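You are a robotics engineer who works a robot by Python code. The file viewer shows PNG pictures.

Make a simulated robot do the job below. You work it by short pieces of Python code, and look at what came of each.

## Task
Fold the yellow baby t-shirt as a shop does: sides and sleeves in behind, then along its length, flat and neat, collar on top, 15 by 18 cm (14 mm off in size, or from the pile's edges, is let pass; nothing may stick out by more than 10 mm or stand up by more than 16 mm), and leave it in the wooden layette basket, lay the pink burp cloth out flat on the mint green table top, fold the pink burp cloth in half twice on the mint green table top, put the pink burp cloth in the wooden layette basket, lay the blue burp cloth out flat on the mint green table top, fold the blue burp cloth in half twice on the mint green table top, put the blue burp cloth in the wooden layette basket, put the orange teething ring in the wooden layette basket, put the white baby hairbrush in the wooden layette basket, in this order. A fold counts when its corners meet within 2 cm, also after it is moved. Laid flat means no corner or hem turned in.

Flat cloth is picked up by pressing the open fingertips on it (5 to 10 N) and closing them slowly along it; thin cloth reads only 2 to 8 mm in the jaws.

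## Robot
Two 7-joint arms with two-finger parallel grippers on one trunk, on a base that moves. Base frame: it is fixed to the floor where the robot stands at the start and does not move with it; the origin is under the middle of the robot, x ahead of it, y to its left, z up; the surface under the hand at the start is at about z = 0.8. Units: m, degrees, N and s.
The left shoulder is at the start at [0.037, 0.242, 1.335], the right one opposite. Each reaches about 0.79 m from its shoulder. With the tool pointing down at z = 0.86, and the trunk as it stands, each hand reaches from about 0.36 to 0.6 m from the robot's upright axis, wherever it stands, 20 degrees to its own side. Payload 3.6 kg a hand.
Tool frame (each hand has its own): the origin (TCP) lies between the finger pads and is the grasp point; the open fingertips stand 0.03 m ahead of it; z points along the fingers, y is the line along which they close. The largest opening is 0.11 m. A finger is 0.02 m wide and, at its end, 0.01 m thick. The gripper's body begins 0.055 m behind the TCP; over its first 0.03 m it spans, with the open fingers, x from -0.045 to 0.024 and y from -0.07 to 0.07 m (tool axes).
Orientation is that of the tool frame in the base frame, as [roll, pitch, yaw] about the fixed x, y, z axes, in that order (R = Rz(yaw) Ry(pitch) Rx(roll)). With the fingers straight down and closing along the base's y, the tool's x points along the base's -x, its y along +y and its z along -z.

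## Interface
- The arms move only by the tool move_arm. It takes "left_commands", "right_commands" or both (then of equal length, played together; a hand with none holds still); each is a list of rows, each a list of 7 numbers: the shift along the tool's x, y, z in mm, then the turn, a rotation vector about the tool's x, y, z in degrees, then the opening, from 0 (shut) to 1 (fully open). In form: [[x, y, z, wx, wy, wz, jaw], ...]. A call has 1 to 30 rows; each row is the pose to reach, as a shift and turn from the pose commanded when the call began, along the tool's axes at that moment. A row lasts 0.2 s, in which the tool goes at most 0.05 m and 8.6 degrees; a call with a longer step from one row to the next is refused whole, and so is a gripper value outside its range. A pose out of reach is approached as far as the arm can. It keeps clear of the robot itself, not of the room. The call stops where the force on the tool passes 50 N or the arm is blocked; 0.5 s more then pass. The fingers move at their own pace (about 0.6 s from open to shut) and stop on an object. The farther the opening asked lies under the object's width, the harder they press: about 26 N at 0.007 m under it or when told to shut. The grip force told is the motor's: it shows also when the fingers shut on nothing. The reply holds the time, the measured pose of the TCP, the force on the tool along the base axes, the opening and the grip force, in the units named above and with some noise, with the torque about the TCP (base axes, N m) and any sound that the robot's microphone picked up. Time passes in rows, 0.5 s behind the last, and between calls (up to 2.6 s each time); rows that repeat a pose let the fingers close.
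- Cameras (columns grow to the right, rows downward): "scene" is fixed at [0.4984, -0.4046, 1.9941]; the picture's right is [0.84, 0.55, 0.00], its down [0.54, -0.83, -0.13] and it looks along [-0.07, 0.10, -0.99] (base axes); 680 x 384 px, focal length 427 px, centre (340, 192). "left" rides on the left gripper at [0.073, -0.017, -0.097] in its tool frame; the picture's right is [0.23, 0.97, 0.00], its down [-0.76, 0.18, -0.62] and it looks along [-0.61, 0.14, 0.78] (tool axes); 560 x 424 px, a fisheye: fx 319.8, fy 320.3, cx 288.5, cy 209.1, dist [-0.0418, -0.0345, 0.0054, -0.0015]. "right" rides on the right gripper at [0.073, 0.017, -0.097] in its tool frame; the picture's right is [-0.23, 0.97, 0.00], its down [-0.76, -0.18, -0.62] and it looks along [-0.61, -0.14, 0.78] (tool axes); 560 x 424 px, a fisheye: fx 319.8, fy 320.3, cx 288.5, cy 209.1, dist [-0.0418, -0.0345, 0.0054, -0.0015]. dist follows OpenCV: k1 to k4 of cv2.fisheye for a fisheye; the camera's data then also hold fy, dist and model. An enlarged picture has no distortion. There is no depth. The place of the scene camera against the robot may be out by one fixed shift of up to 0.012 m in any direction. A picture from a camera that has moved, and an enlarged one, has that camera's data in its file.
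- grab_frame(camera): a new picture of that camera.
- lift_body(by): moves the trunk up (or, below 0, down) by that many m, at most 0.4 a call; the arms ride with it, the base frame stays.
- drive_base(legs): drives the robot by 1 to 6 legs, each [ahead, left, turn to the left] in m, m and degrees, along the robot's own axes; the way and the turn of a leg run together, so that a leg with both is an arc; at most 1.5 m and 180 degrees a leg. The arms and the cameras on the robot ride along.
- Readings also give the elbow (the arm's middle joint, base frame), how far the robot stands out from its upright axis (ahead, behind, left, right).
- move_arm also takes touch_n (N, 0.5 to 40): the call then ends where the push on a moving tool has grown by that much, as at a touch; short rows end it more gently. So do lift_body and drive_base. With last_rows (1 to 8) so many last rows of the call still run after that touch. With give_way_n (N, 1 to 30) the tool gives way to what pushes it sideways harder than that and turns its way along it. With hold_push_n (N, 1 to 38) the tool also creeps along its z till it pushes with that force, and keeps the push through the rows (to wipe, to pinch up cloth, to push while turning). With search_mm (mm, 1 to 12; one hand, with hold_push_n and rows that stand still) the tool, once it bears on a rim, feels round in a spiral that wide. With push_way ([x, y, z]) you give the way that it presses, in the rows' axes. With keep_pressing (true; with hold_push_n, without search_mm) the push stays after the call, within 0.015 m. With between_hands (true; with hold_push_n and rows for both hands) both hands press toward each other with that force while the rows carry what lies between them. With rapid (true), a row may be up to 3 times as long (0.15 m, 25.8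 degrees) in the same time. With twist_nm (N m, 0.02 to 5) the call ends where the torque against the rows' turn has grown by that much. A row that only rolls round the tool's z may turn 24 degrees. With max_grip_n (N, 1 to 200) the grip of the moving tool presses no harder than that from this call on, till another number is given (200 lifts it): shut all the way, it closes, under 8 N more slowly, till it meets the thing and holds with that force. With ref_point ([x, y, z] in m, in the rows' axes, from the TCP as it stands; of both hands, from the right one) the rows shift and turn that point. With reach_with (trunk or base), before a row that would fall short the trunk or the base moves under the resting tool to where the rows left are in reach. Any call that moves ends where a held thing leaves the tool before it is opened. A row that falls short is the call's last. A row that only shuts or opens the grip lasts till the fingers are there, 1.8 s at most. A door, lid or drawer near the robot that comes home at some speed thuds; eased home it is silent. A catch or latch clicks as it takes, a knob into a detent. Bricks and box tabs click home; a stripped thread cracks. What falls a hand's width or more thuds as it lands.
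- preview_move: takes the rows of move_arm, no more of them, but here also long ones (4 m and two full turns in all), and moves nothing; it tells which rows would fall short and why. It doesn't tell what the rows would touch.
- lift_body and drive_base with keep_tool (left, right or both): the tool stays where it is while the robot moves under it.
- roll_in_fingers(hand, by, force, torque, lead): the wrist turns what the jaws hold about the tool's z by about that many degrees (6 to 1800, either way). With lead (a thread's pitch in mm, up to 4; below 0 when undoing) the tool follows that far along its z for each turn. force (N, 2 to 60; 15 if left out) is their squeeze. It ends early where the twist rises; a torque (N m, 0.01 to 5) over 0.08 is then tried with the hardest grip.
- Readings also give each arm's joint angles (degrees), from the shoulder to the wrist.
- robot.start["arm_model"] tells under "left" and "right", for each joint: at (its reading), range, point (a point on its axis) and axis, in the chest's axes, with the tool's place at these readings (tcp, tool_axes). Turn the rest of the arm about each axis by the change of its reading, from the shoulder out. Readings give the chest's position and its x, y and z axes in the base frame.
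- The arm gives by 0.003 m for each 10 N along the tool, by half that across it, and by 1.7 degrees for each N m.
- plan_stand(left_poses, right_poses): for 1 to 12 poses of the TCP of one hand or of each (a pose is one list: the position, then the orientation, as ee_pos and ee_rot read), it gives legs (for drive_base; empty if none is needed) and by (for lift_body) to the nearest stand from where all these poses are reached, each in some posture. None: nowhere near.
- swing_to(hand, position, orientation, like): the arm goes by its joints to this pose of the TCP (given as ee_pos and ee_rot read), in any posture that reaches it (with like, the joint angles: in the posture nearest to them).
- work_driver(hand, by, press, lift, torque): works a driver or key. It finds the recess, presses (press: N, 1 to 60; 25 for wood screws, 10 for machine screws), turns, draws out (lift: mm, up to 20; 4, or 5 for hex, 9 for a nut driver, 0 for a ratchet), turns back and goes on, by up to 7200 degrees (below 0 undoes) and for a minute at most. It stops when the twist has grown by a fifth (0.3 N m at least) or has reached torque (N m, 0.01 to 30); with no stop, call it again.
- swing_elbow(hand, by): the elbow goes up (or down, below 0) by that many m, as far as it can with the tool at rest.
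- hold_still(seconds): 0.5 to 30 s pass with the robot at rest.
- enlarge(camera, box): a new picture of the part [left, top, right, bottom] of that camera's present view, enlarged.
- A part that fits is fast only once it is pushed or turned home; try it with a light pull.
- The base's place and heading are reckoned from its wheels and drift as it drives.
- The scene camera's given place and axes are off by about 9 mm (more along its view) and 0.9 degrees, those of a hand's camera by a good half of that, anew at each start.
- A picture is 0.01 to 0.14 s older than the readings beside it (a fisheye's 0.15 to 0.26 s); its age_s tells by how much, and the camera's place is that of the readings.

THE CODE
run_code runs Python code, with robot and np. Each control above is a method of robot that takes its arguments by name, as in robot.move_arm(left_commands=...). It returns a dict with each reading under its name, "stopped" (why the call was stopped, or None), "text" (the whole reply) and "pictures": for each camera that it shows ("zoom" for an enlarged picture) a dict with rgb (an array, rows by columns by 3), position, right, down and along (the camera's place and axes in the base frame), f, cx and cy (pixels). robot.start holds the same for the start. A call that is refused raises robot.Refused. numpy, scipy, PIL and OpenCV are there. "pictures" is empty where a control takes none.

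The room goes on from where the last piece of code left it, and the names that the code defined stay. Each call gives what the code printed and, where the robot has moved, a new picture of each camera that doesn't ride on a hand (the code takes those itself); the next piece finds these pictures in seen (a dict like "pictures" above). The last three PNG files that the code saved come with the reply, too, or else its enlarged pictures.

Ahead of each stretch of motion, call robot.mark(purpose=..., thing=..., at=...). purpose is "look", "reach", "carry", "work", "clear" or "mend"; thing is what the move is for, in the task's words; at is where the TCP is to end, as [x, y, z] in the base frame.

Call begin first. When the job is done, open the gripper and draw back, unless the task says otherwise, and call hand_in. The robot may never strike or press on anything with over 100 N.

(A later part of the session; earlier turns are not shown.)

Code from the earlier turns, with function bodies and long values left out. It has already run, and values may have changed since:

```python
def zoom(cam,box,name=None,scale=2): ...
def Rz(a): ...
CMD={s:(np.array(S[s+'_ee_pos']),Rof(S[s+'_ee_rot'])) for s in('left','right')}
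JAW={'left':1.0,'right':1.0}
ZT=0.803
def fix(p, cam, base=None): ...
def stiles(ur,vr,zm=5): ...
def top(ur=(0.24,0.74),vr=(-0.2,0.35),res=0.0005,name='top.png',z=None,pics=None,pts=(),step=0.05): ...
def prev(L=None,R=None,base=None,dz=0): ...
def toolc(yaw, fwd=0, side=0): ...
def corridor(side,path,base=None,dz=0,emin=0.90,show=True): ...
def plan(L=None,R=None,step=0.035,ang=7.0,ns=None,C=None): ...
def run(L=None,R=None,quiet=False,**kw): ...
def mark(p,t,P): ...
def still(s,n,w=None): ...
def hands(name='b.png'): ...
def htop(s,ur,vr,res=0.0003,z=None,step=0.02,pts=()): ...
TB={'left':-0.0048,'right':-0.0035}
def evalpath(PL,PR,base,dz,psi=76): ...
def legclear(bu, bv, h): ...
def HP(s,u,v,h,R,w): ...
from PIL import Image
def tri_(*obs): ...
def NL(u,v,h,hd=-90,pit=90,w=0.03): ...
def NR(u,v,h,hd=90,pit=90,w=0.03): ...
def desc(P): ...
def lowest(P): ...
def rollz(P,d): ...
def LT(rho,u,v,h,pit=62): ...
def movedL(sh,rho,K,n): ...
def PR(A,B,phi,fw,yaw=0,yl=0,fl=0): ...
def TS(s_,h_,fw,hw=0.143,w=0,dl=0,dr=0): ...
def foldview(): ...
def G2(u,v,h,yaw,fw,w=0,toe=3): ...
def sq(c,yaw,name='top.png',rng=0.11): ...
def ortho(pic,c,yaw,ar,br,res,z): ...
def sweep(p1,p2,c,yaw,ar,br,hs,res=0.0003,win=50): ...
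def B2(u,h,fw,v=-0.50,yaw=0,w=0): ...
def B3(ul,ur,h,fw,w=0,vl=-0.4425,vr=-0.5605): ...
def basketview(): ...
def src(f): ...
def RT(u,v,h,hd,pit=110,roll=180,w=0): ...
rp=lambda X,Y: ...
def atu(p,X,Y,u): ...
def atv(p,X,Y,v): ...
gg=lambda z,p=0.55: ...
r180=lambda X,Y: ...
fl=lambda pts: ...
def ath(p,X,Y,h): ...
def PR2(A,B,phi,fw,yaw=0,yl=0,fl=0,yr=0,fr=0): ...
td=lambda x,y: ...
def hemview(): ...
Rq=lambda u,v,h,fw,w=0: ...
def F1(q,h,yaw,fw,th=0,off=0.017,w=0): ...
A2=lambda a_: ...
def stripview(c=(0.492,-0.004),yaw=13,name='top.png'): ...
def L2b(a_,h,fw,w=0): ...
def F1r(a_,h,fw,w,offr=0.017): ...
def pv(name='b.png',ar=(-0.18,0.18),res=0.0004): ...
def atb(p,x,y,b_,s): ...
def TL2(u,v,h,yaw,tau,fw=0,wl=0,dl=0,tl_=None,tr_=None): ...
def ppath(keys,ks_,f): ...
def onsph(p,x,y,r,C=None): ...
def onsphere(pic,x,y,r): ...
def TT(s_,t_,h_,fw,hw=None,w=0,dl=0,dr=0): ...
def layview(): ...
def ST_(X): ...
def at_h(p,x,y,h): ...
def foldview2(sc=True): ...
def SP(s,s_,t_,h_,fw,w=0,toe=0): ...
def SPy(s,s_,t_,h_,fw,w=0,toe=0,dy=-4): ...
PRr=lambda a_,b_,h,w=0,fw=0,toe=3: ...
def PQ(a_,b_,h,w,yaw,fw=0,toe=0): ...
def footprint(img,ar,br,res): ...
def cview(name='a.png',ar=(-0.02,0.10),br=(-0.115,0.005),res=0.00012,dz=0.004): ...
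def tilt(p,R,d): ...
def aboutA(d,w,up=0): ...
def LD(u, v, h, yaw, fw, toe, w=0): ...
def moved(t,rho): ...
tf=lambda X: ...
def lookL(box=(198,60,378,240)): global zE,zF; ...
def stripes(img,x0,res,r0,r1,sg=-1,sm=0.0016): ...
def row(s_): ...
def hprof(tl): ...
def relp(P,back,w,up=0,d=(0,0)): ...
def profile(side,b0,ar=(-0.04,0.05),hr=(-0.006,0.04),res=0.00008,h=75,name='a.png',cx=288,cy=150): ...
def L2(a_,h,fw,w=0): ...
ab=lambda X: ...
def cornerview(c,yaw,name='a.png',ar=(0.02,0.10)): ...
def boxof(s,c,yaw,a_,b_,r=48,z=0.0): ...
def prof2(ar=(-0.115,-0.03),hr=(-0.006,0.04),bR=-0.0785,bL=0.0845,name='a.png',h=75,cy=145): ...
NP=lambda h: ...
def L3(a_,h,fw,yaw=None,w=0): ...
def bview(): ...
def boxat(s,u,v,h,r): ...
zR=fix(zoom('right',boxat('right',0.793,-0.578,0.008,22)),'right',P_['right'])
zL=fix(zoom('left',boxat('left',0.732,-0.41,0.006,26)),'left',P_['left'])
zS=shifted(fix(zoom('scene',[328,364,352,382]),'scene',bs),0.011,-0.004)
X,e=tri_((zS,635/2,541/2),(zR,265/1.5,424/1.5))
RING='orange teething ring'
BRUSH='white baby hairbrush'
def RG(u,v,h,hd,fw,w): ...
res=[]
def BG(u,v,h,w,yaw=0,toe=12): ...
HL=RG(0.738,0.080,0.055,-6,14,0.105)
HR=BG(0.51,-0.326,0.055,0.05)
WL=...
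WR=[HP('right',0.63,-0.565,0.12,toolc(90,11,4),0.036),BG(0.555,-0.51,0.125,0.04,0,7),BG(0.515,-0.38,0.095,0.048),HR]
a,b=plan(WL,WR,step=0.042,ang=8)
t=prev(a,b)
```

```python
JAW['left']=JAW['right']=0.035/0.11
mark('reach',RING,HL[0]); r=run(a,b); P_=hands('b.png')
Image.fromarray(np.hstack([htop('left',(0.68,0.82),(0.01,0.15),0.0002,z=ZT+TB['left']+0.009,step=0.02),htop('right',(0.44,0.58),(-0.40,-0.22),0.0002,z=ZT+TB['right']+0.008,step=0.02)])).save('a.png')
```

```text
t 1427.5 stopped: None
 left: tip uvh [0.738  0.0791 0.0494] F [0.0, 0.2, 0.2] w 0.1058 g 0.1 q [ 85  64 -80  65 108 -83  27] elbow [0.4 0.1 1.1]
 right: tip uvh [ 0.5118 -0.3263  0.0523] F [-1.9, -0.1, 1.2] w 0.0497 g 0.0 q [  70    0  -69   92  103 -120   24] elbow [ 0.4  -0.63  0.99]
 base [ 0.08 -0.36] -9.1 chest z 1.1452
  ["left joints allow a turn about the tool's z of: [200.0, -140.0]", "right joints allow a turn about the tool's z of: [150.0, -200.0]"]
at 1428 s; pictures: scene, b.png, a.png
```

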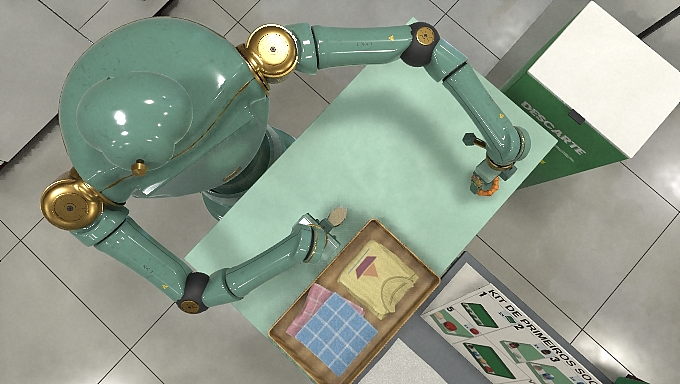

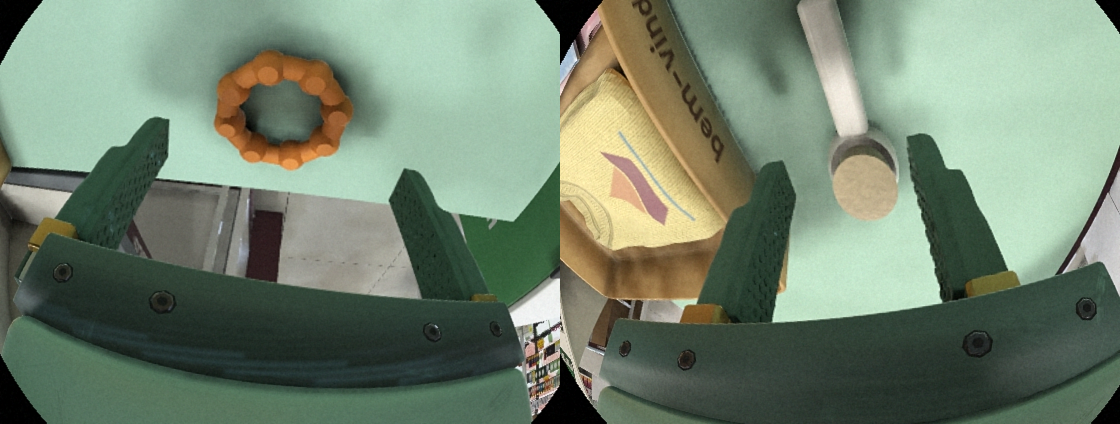

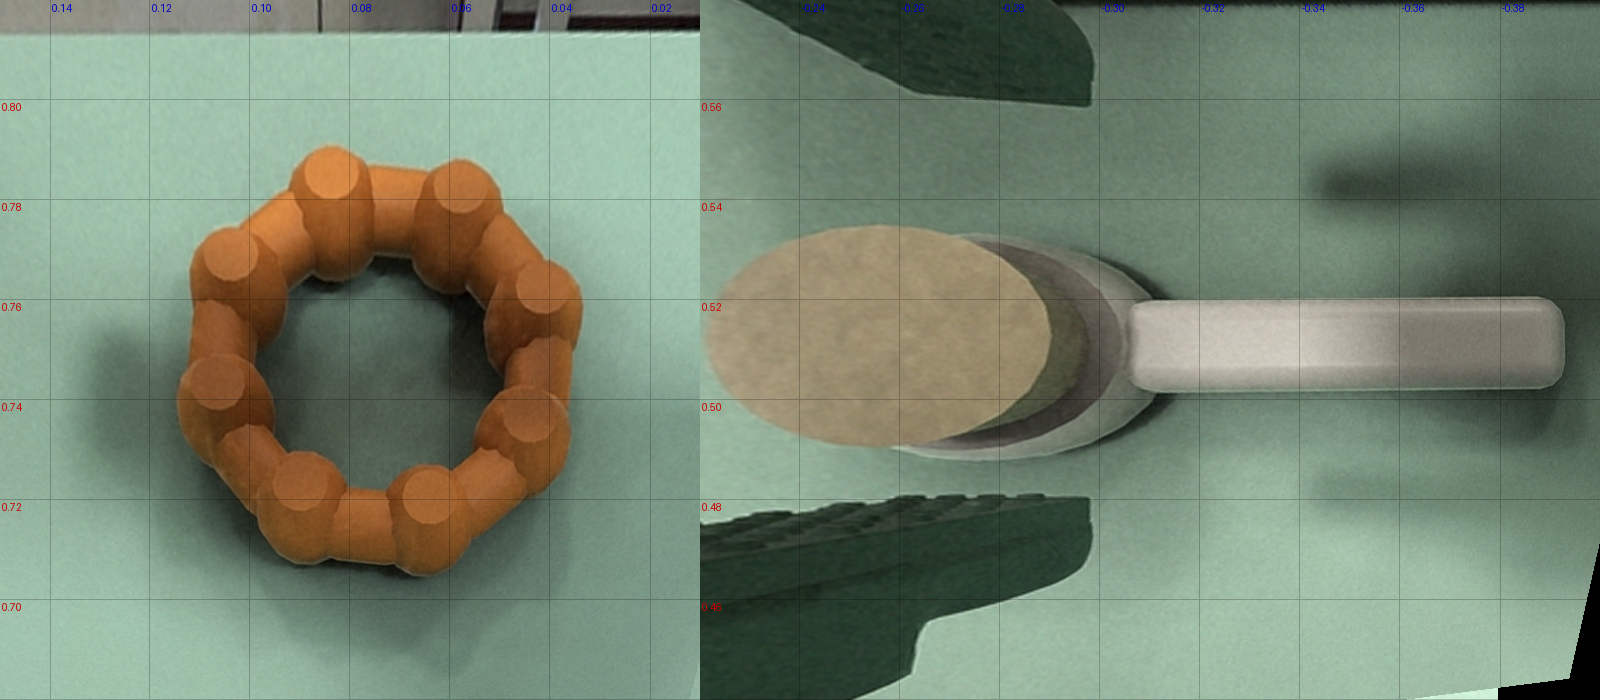

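```python
JAW['left']=0.1058/0.11; JAW['right']=0.0497/0.11
WL=[RG(0.7415,0.0743,0.028,-6,14,0.098),RG(0.7475,0.0737,0.0048,-6,14,0.094)]
WR=[BG(0.511,-0.329,0.028,0.042),BG(0.511,-0.326,0.0045,0.036)]
a,b=plan(WL,WR,ns=[2,2]); t=prev(a,b); print(t,evalpath(a,b,None,0))
if t.startswith('every'):
    mark('reach',RING,WL[-1][0]); r=run(a,b)
    if max(abs(r['left_ft_force'][2]),abs(r['right_ft_force'][2]))<4:
        r=run(still('left',2,0.0),still('right',2,0.0),max_grip_n=12)
    P_=hands('b.png')
```

```text
every row is in reach (26, np.float64(0.28), 58, np.float64(0.163))
t 1428.8 stopped: None
 left: tip uvh [ 0.7473  0.0736 -0.0003] F [-0.1, 0.6, 0.1] w 0.0938 g 0.0 q [ 79  60 -79  59 105 -75  23] elbow [0.41 0.09 1.08]
 right: tip uvh [ 0.5099 -0.3262  0.001 ] F [-1.8, 0.1, 1.0] w 0.0358 g 0.1 q [  64    0  -70   89   94 -115   17] elbow [ 0.38 -0.63  0.96]
 base [ 0.08 -0.36] -9.1 chest z 1.1452
  ["left joints allow a turn about the tool's z of: [190.0, -150.0]", "right joints allow a turn about the tool's z of: [150.0, -190.0]"]
t 1430.7 stopped: None
 left: tip uvh [ 0.7472  0.0735 -0.0003] F [0.3, 0.6, 0.0] w 0.0725 g 10.8 q [ 79  60 -79  59 105 -75  23] elbow [0.41 0.09 1.08]
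 right: tip uvh [ 0.5102 -0.3264  0.0011] F [-2.2, 0.1, 2.9] w 0.0174 g 10.0 q [  64    0  -70   89   94 -115   17] elbow [ 0.38 -0.63  0.96]
 base [ 0.08 -0.36] -9.1 chest z 1.1452
  ["left joints allow a turn about the tool's z of: [190.0, -150.0]", "right joints allow a turn about the tool's z of: [150.0, -190.0]"]
at 1431 s; pictures: scene, b.png
```

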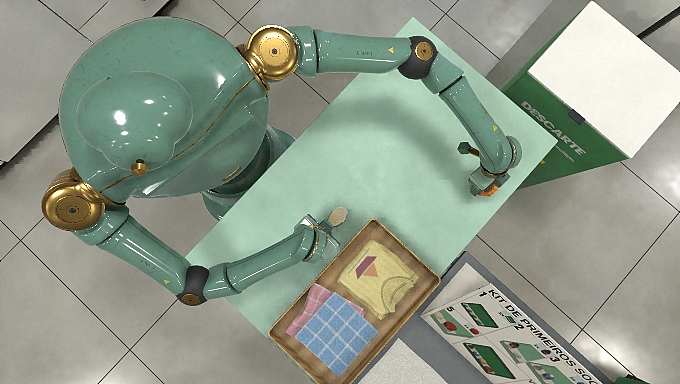

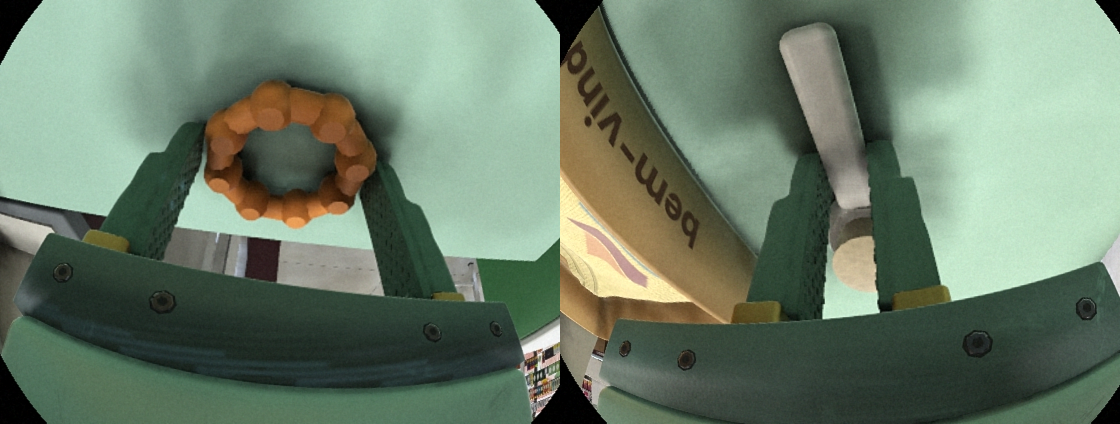

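```python
JAW['left']=JAW['right']=0.0
WL=[RG(0.745,0.072,0.03,-6,14,0),RG(0.73,0.03,0.095,-8,14,0),RG(0.705,-0.18,0.125,-20,14,0),RG(0.695,-0.41,0.115,-32,14,0),RG(0.70,-0.466,0.075,-35,14,0),RG(0.70,-0.468,0.05,-35,14,0)]
WR=[BG(0.508,-0.33,0.03,0),BG(0.495,-0.39,0.08,0,-8),BG(0.475,-0.54,0.11,0,-45),BG(0.48,-0.64,0.12,0,-80),BG(0.485,-0.65,0.12,0,-88),BG(0.487,-0.65,0.12,0,-90)]
a,b=plan(WL,WR,ns=[2,3,6,6,3,2]); t=prev(a,b); e=evalpath(a,b,None,0); print(len(a),t,e,min(lowest(x) for x in a),min(lowest(x) for x in b))
if t.startswith('every') and e[1]>0.02 and e[0]>3:
    mark('carry',RING,RG(0.70,-0.468,0.0225,-35,14,0)[0]); r=run(a,b); P_=hands('b.png'); bview()
```

```text
22 every row is in reach (15, np.float64(0.146), 59, np.float64(0.135)) 0.114 0.12
t 1435.7 stopped: None
 left: tip uvh [ 0.6982 -0.4683  0.0461] F [0.1, 0.4, -0.3] w 0.071 g 10.9 q [ 90   5 -87  60  99 -88  57] elbow [ 0.51 -0.19  1.09]
 right: tip uvh [ 0.4877 -0.6498  0.1165] F [-2.2, 0.5, 0.6] w 0.0174 g 9.8 q [  82   56  -70  128  113 -116   98] elbow [ 0.28 -0.88  1.09]
 base [ 0.08 -0.36] -9.1 chest z 1.1453
  ["left joints allow a turn about the tool's z of: [230.0, -120.0]", "right joints allow a turn about the tool's z of: [80.0, -290.0]"]
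at 1436 s; pictures: scene, b.png, a.png, top.png
```

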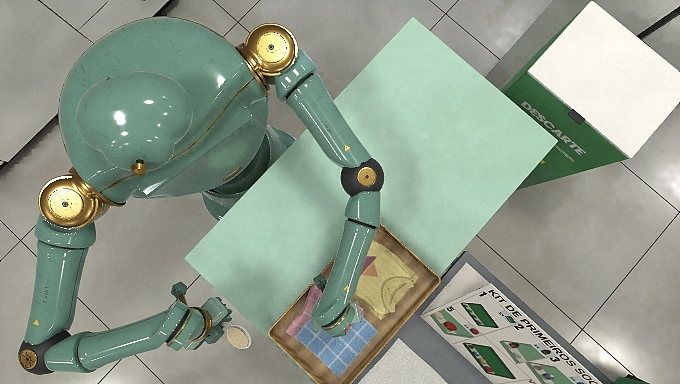

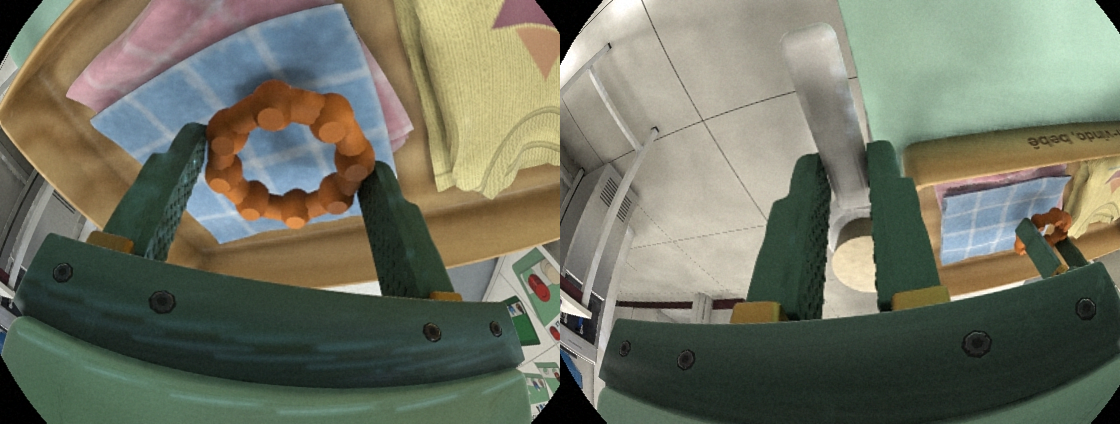

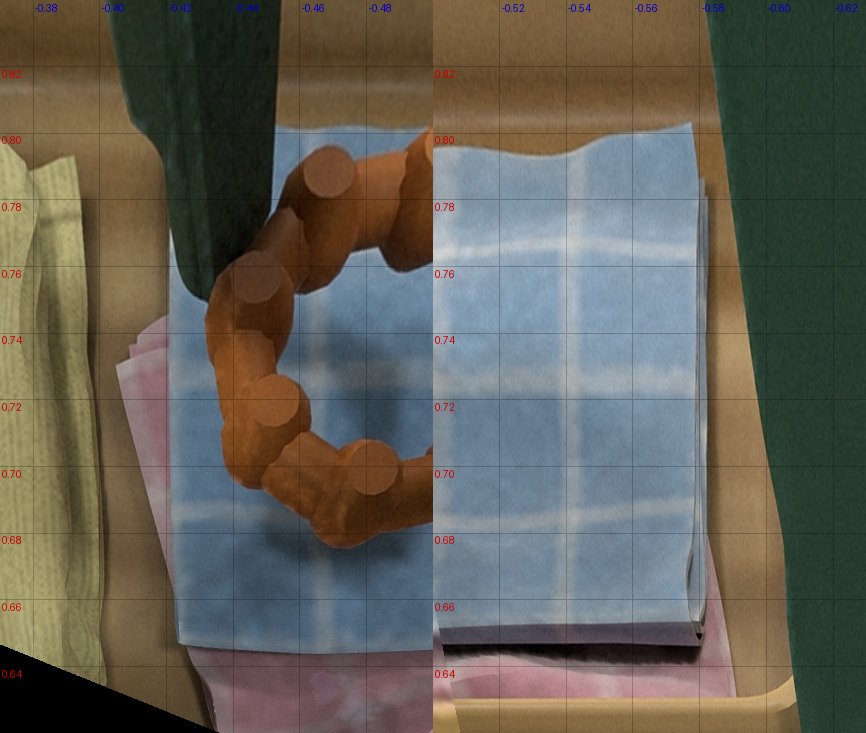

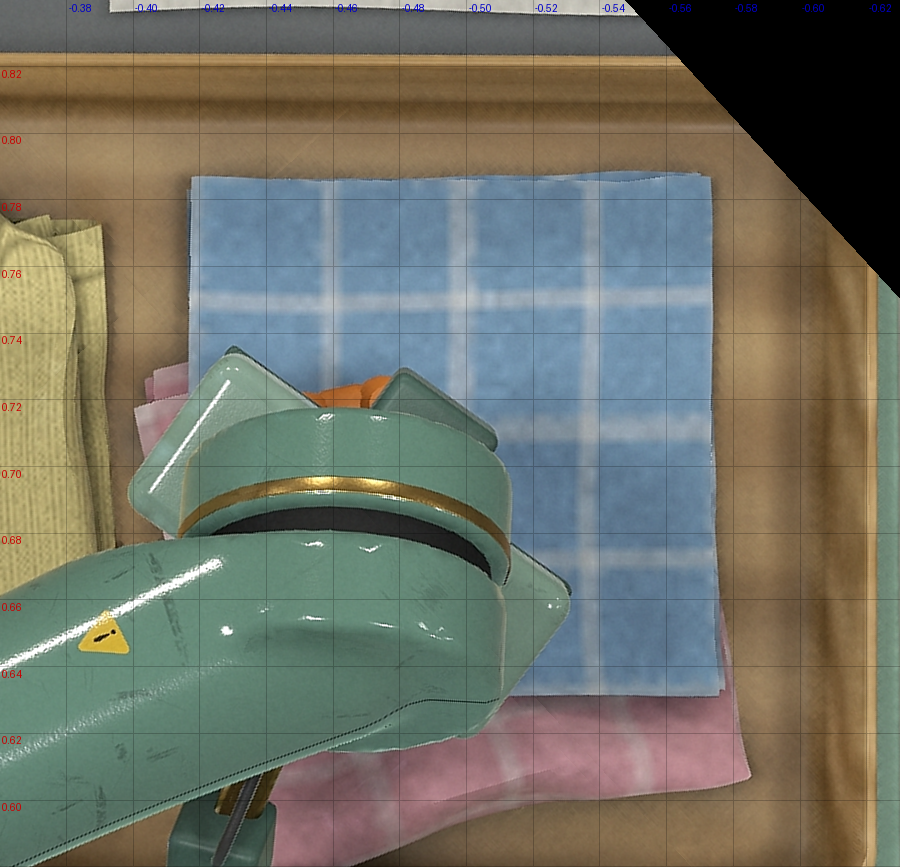

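```python
WL=[RG(0.705,-0.472,0.032,-35,14,0),RG(0.707,-0.473,0.0205,-35,14,0)]
a,_=plan(WL,None,ns=[1,2]); r=run(a,None)
if abs(r['left_ft_force'][2])<5:
    mark('clear',RING,RG(0.695,-0.462,0.075,-35,14,0.085)[0])
    a=still('left',2,0.082); JAW['left']=0.082/0.11
    a2,_=plan([RG(0.704,-0.471,0.045,-35,14,0.085),RG(0.697,-0.462,0.075,-35,14,0.085)],None,ns=[2,1])
    r=run(a+a2,None); P_=hands('b.png'); bview()
```

```text
t 1436.7 stopped: None
 left: tip uvh [ 0.7071 -0.4722  0.0155] F [0.0, 0.4, -0.1] w 0.071 g 10.8 q [ 87   2 -87  53  95 -85  52] elbow [ 0.5  -0.21  1.07]
 right: tip uvh [ 0.4878 -0.6498  0.1166] F [-2.1, 0.5, 0.7] w 0.0174 g 9.9 q [  82   56  -70  128  113 -116   98] elbow [ 0.28 -0.88  1.09]
 base [ 0.08 -0.36] -9.1 chest z 1.1453
  ["left joints allow a turn about the tool's z of: [220.0, -120.0]"]
t 1438.7 stopped: None
 left: tip uvh [ 0.6968 -0.4621  0.0705] F [0.0, 0.5, 0.1] w 0.0851 g 0.0 q [ 93   6 -87  64 102 -91  59] elbow [ 0.51 -0.18  1.1 ]
 right: tip uvh [ 0.4878 -0.6498  0.1166] F [-2.3, 0.5, 0.6] w 0.0174 g 10.3 q [  82   56  -70  128  113 -116   98] elbow [ 0.28 -0.88  1.09]
 base [ 0.08 -0.36] -9.1 chest z 1.1449
  ["left joints allow a turn about the tool's z of: [230.0, -140.0]"]
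at 1439 s; pictures: scene, b.png, a.png, top.png
```

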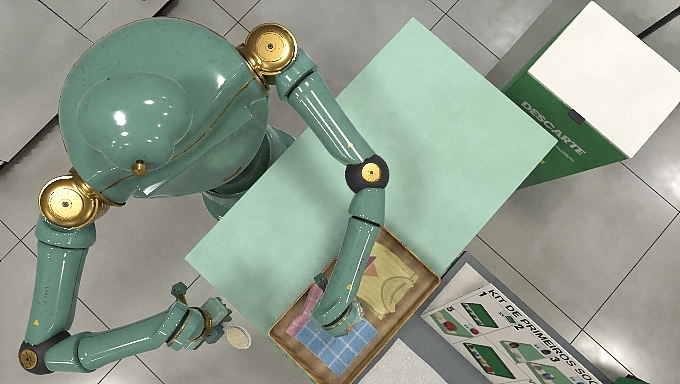

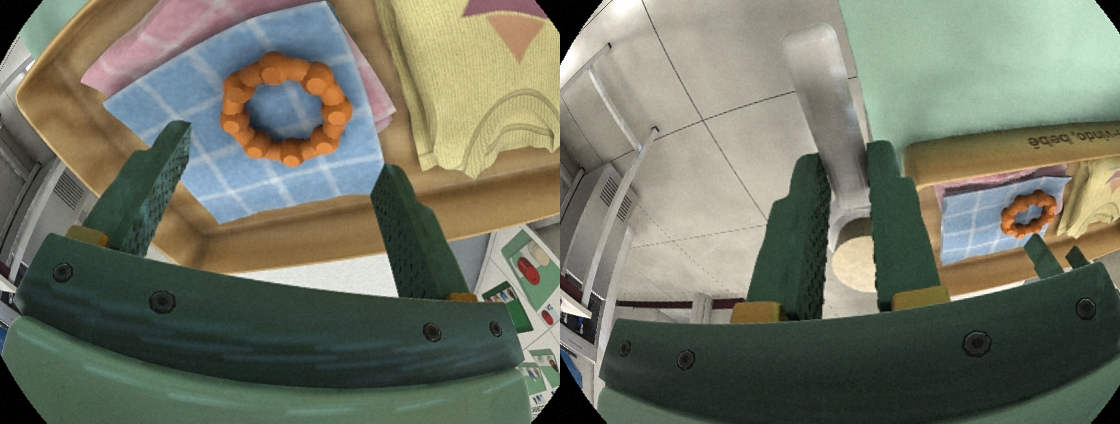

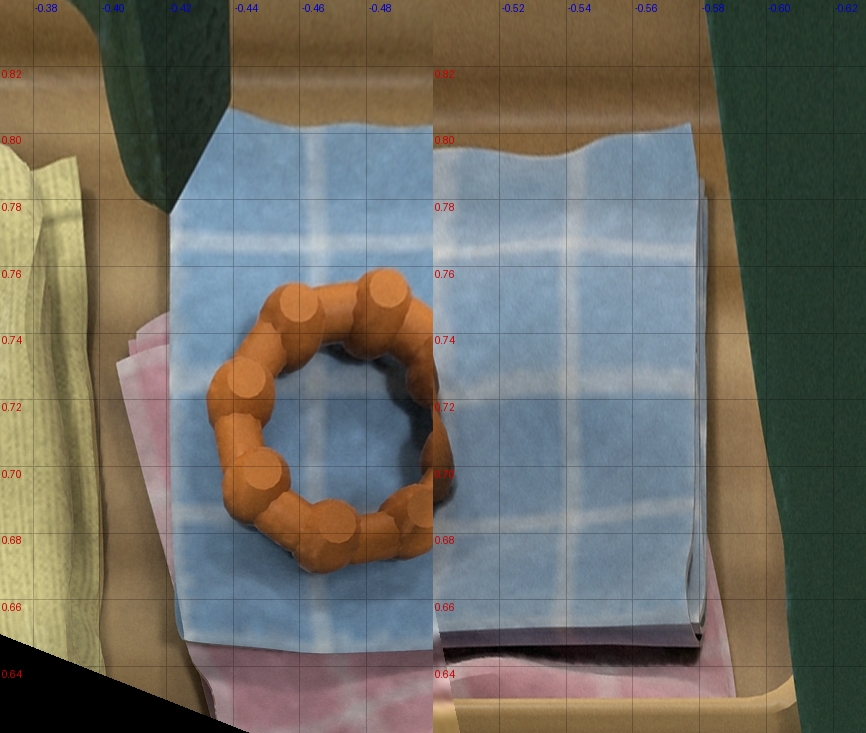

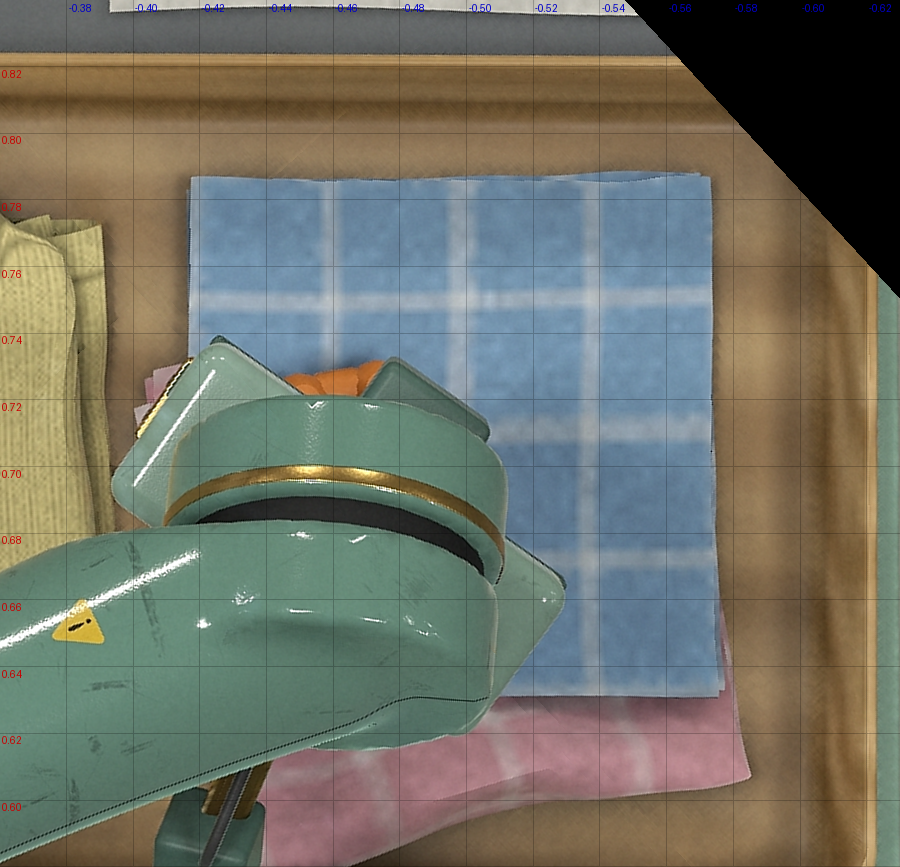

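```python
JAW['left']=0.085/0.11; JAW['right']=0.0
WL=[RG(0.675,-0.40,0.13,-33,14,0.09),RG(0.61,-0.22,0.18,-30,12,0.10),RG(0.565,-0.12,0.20,-28,10,0.11),RG(0.555,-0.10,0.20,-28,10,0.11)]
WR=[BG(0.53,-0.635,0.12,0,-90),BG(0.655,-0.575,0.112,0,-90),BG(0.697,-0.547,0.07,0,-90),BG(0.702,-0.545,0.04,0,-90)]
a,b=plan(WL,WR,ns=[3,5,3,2]); t=prev(a,b); e=evalpath(a,b,None,0); print(len(a),t,e,min(lowest(x) for x in a),min(lowest(x) for x in b))
if t.startswith('every') and e[1]>0.02 and e[0]>3:
    mark('carry',BRUSH,BG(0.703,-0.545,0.021,0,-90)[0]); r=run(a,b); P_=hands('b.png')
    top((0.58,0.84),(-0.63,-0.36),0.0003,'top.png',step=0.02,z=ZT+0.012,pics=stiles((0.58,0.84),(-0.63,-0.36),6))
```

```text
13 every row is in reach (19, np.float64(0.121), 63, np.float64(0.201)) 0.191 0.143
t 1441.7 stopped: None
 left: tip uvh [ 0.5557 -0.0999  0.1953] F [0.0, 0.4, 0.2] w 0.11 g 0.1 q [ 109   77  -85  124  131 -111   65] elbow [0.34 0.14 1.16]
 right: tip uvh [ 0.7018 -0.5446  0.036 ] F [-2.3, 0.2, 1.0] w 0.0174 g 9.6 q [  80   12  -69   64   89 -103   70] elbow [ 0.41 -0.7   1.04]
 base [ 0.08 -0.36] -9.1 chest z 1.1456
  ["left joints allow a turn about the tool's z of: [240.0, -110.0]", "right joints allow a turn about the tool's z of: [100.0, -240.0]"]
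at 1442 s; pictures: scene, b.png, top.png
```

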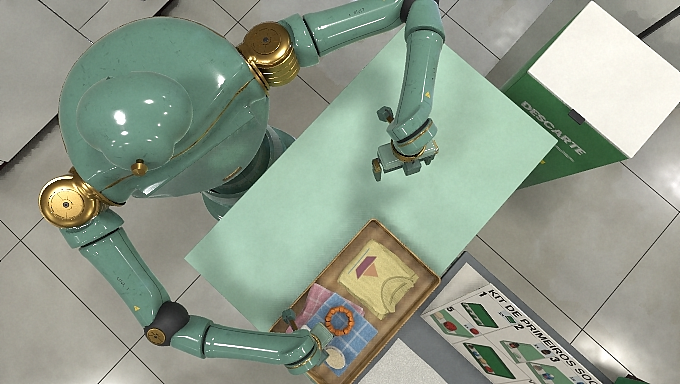

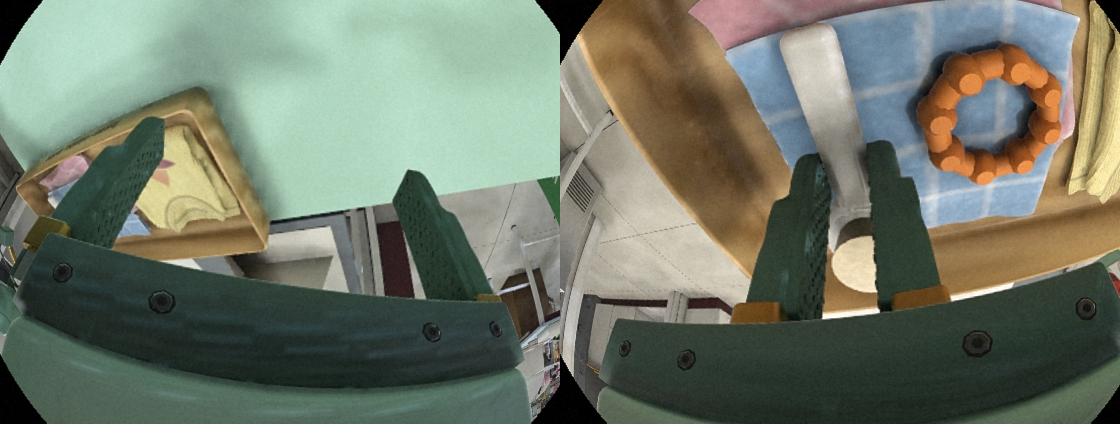

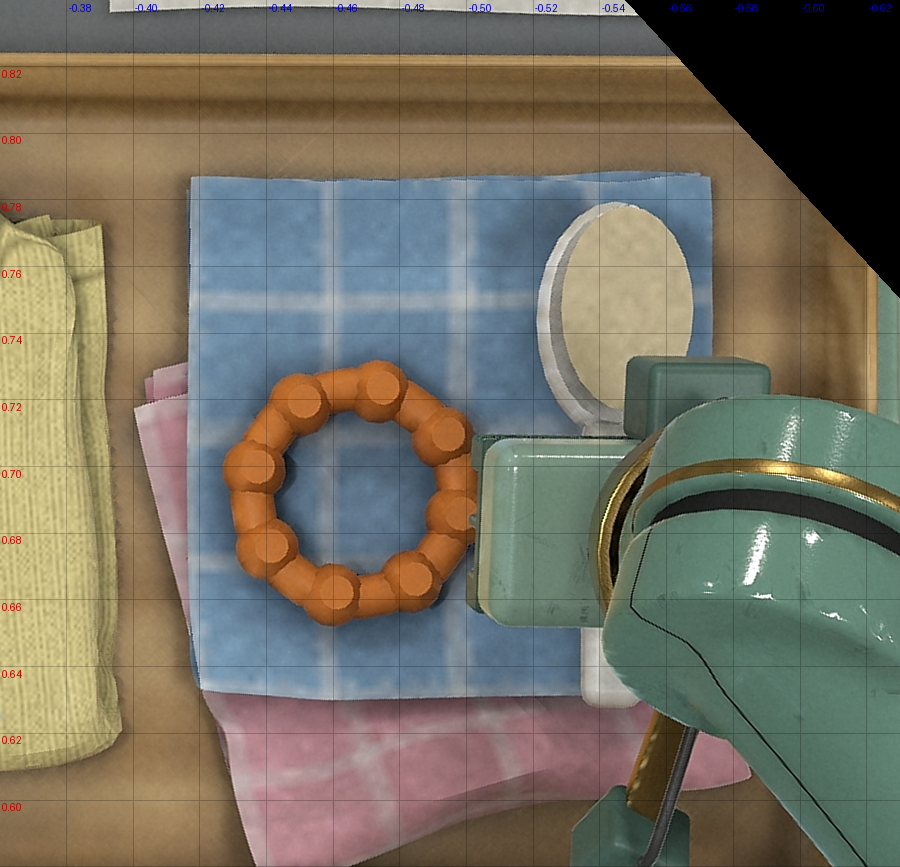

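```python
_,b=plan(None,[BG(0.7025,-0.544,0.028,0,-90),BG(0.703,-0.544,0.0205,0,-90)],ns=[1,2]); r=run(None,b)
if abs(r['right_ft_force'][2])<5:
    mark('clear',BRUSH,BG(0.68,-0.544,0.10,0.04,-90)[0])
    b=still('right',2,0.028); JAW['right']=0.028/0.11
    _,b2=plan(None,[BG(0.699,-0.544,0.045,0.032,-90),BG(0.685,-0.544,0.10,0.05,-90)],ns=[2,2])
    r=run(None,b+b2); P_=hands('b.png')
    top((0.58,0.84),(-0.63,-0.36),0.0003,'top.png',step=0.02,z=ZT+0.012,pics=stiles((0.58,0.84),(-0.63,-0.36),6))
    zR=fix(zoom('right',boxat('right',0.793,-0.578,0.008,22)),'right',P_['right']); Image.fromarray(gg(zR,0.8)).resize((840,840),Image.LANCZOS).save('a.png')
```

```text
t 1442.6 stopped: None
 left: tip uvh [ 0.556  -0.1001  0.1952] F [0.0, 0.4, 0.2] w 0.11 g 0.0 q [ 109   77  -85  124  131 -111   65] elbow [0.34 0.14 1.16]
 right: tip uvh [ 0.7033 -0.5434  0.017 ] F [-2.1, 0.3, 0.6] w 0.0174 g 9.7 q [  79   11  -69   61   87 -100   67] elbow [ 0.41 -0.69  1.03]
 base [ 0.08 -0.36] -9.1 chest z 1.1456
  ["right joints allow a turn about the tool's z of: [100.0, -240.0]"]
t 1444.5 stopped: None
 left: tip uvh [ 0.5557 -0.1     0.1951] F [0.0, 0.4, 0.3] w 0.11 g 0.1 q [ 109   77  -85  124  131 -111   65] elbow [0.34 0.14 1.16]
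 right: tip uvh [ 0.6846 -0.5448  0.0973] F [-2.4, 0.6, 0.7] w 0.0504 g 0.0 q [  85   16  -68   73   99 -113   80] elbow [ 0.41 -0.72  1.07]
 base [ 0.08 -0.36] -9.1 chest z 1.1456
  ["right joints allow a turn about the tool's z of: [90.0, -250.0]"]
at 1445 s; pictures: scene, b.png, top.png, a.png
```

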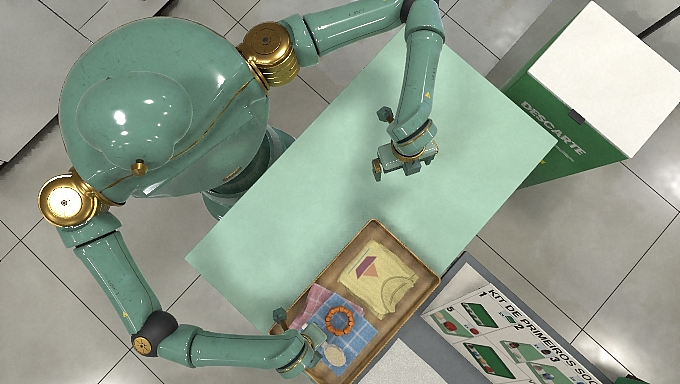

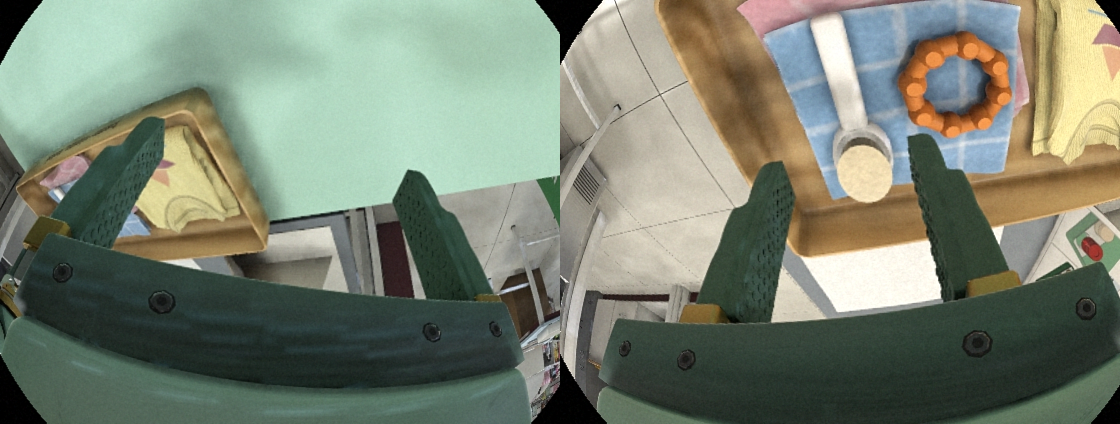

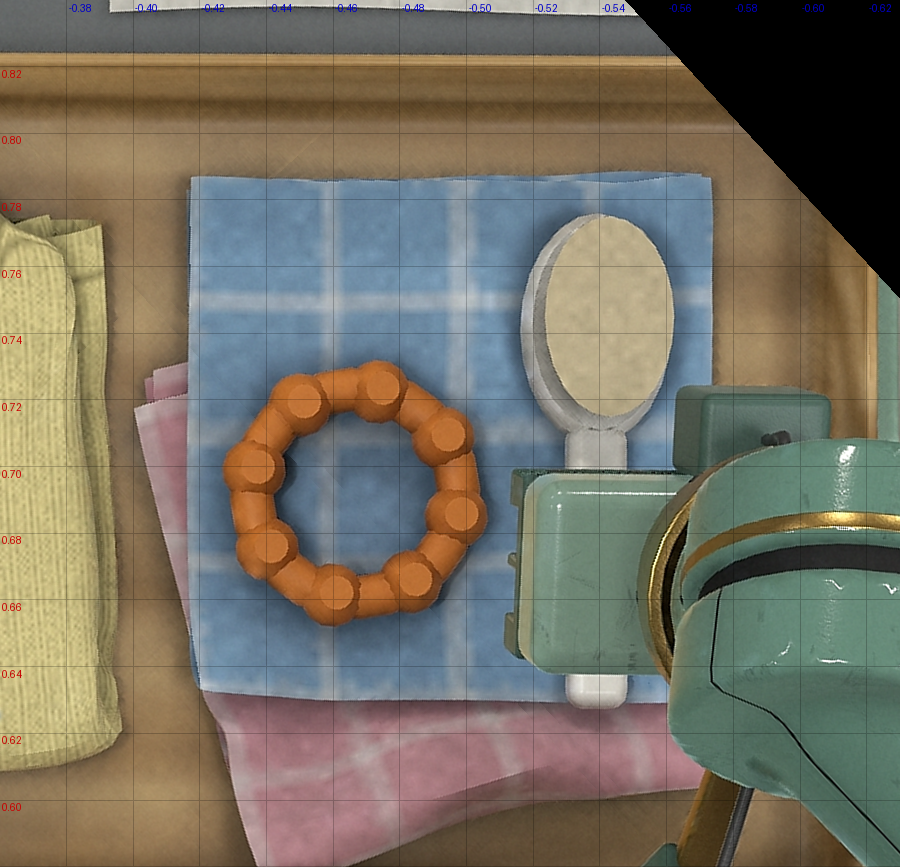

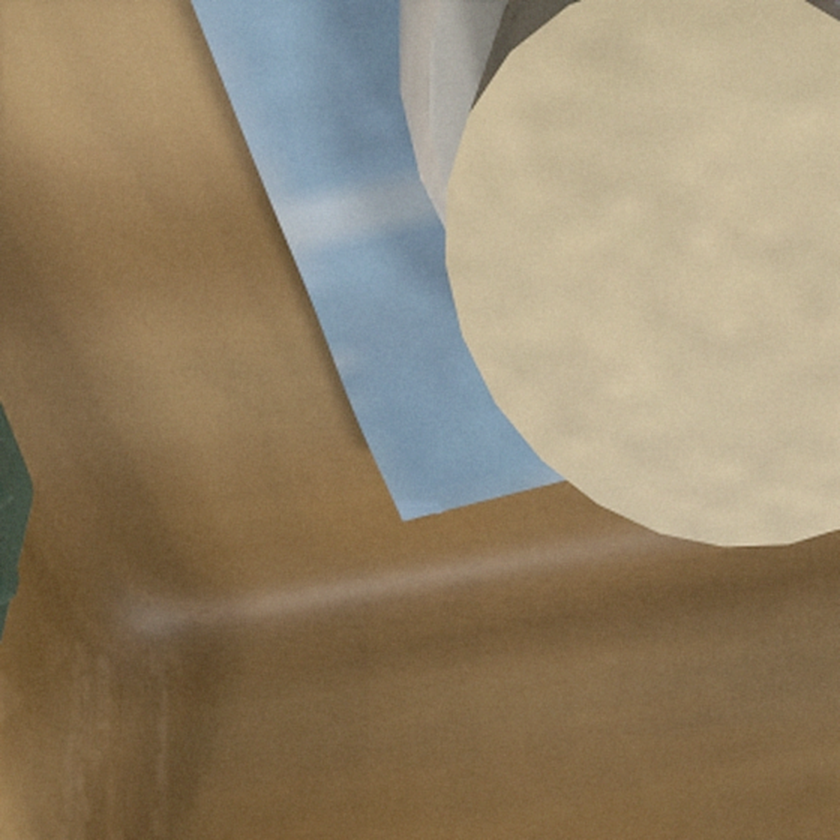

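```python
JAW['right']=0.05/0.11
WR=[BG(0.63,-0.555,0.16,0.08,-86),BG(0.49,-0.58,0.21,0.11,-75)]
_,b=plan(None,WR,step=0.04); t=prev(None,b); e=evalpath([CMD['left']+(1,)]*len(b),b,None,0); print(t,e)
if t.startswith('every'):
    mark('clear',BRUSH,WR[-1][0]); r=run(None,b); P_=hands('b.png')
    top((0.55,0.85),(-0.65,-0.17),0.00035,'top.png',step=0.02,z=ZT+0.012,pics=stiles((0.55,0.85),(-0.65,-0.17),6))
```

```text
every row is in reach (19, np.float64(0.307), 80, np.float64(0.167))
t 1446.4 stopped: None
 left: tip uvh [ 0.5556 -0.1001  0.1952] F [-0.2, 0.4, 0.3] w 0.11 g 0.2 q [ 110   77  -85  124  131 -111   65] elbow [0.34 0.14 1.16]
 right: tip uvh [ 0.4901 -0.579   0.2068] F [-2.1, 0.8, 0.9] w 0.11 g 0.0 q [  98   44  -70  125  132 -124   99] elbow [ 0.34 -0.85  1.14]
 base [ 0.08 -0.36] -9.1 chest z 1.1451
  ["right joints allow a turn about the tool's z of: [120.0, -300.0]"]
at 1446 s; pictures: scene, b.png, top.png
```

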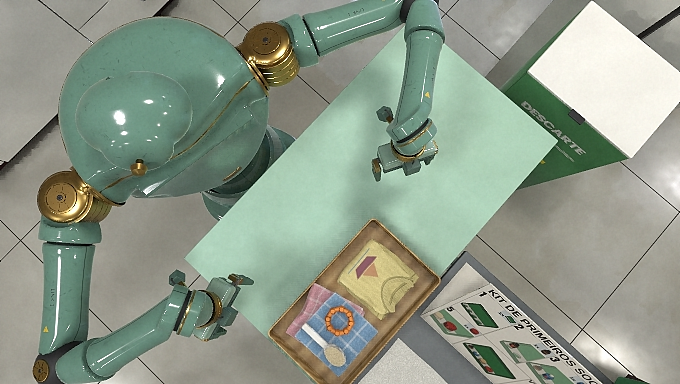

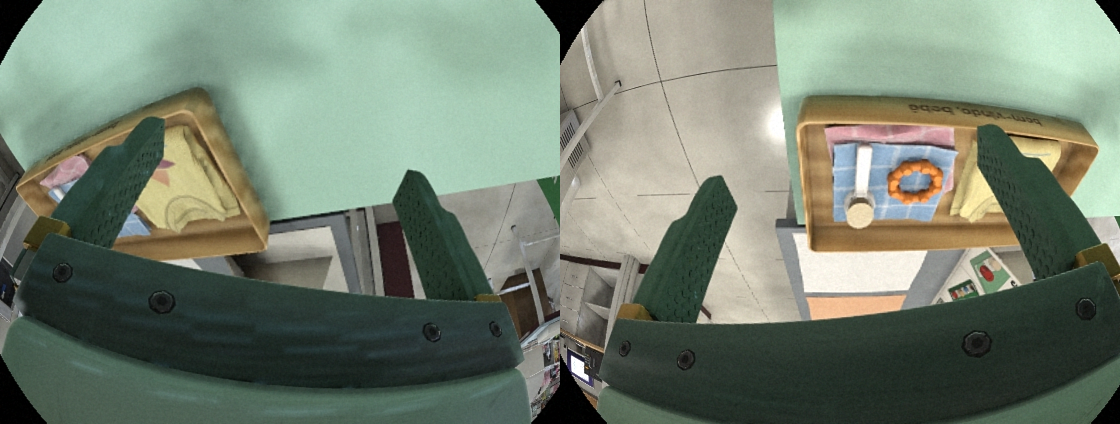

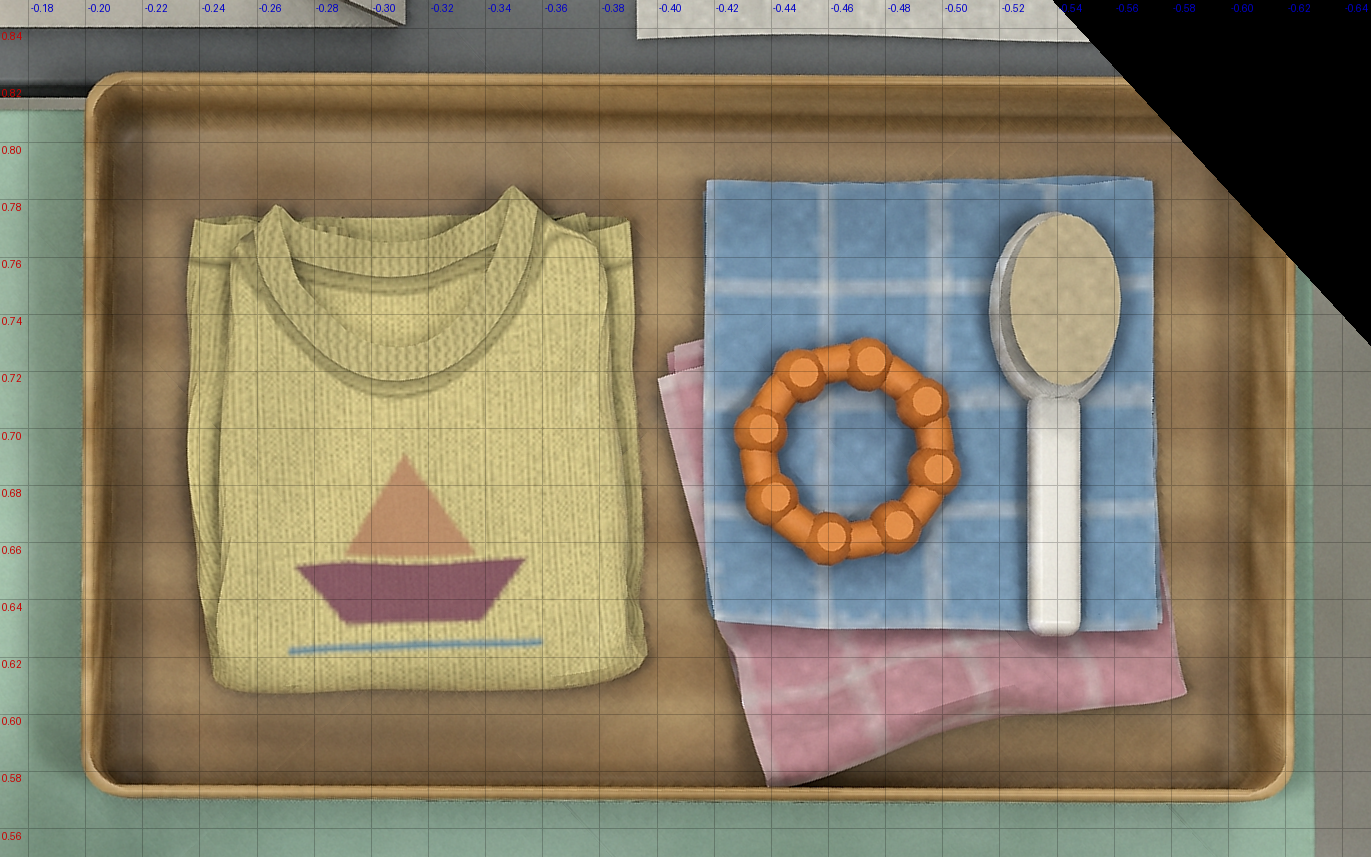

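Request:
hand_in()

```text
Handed in.
```

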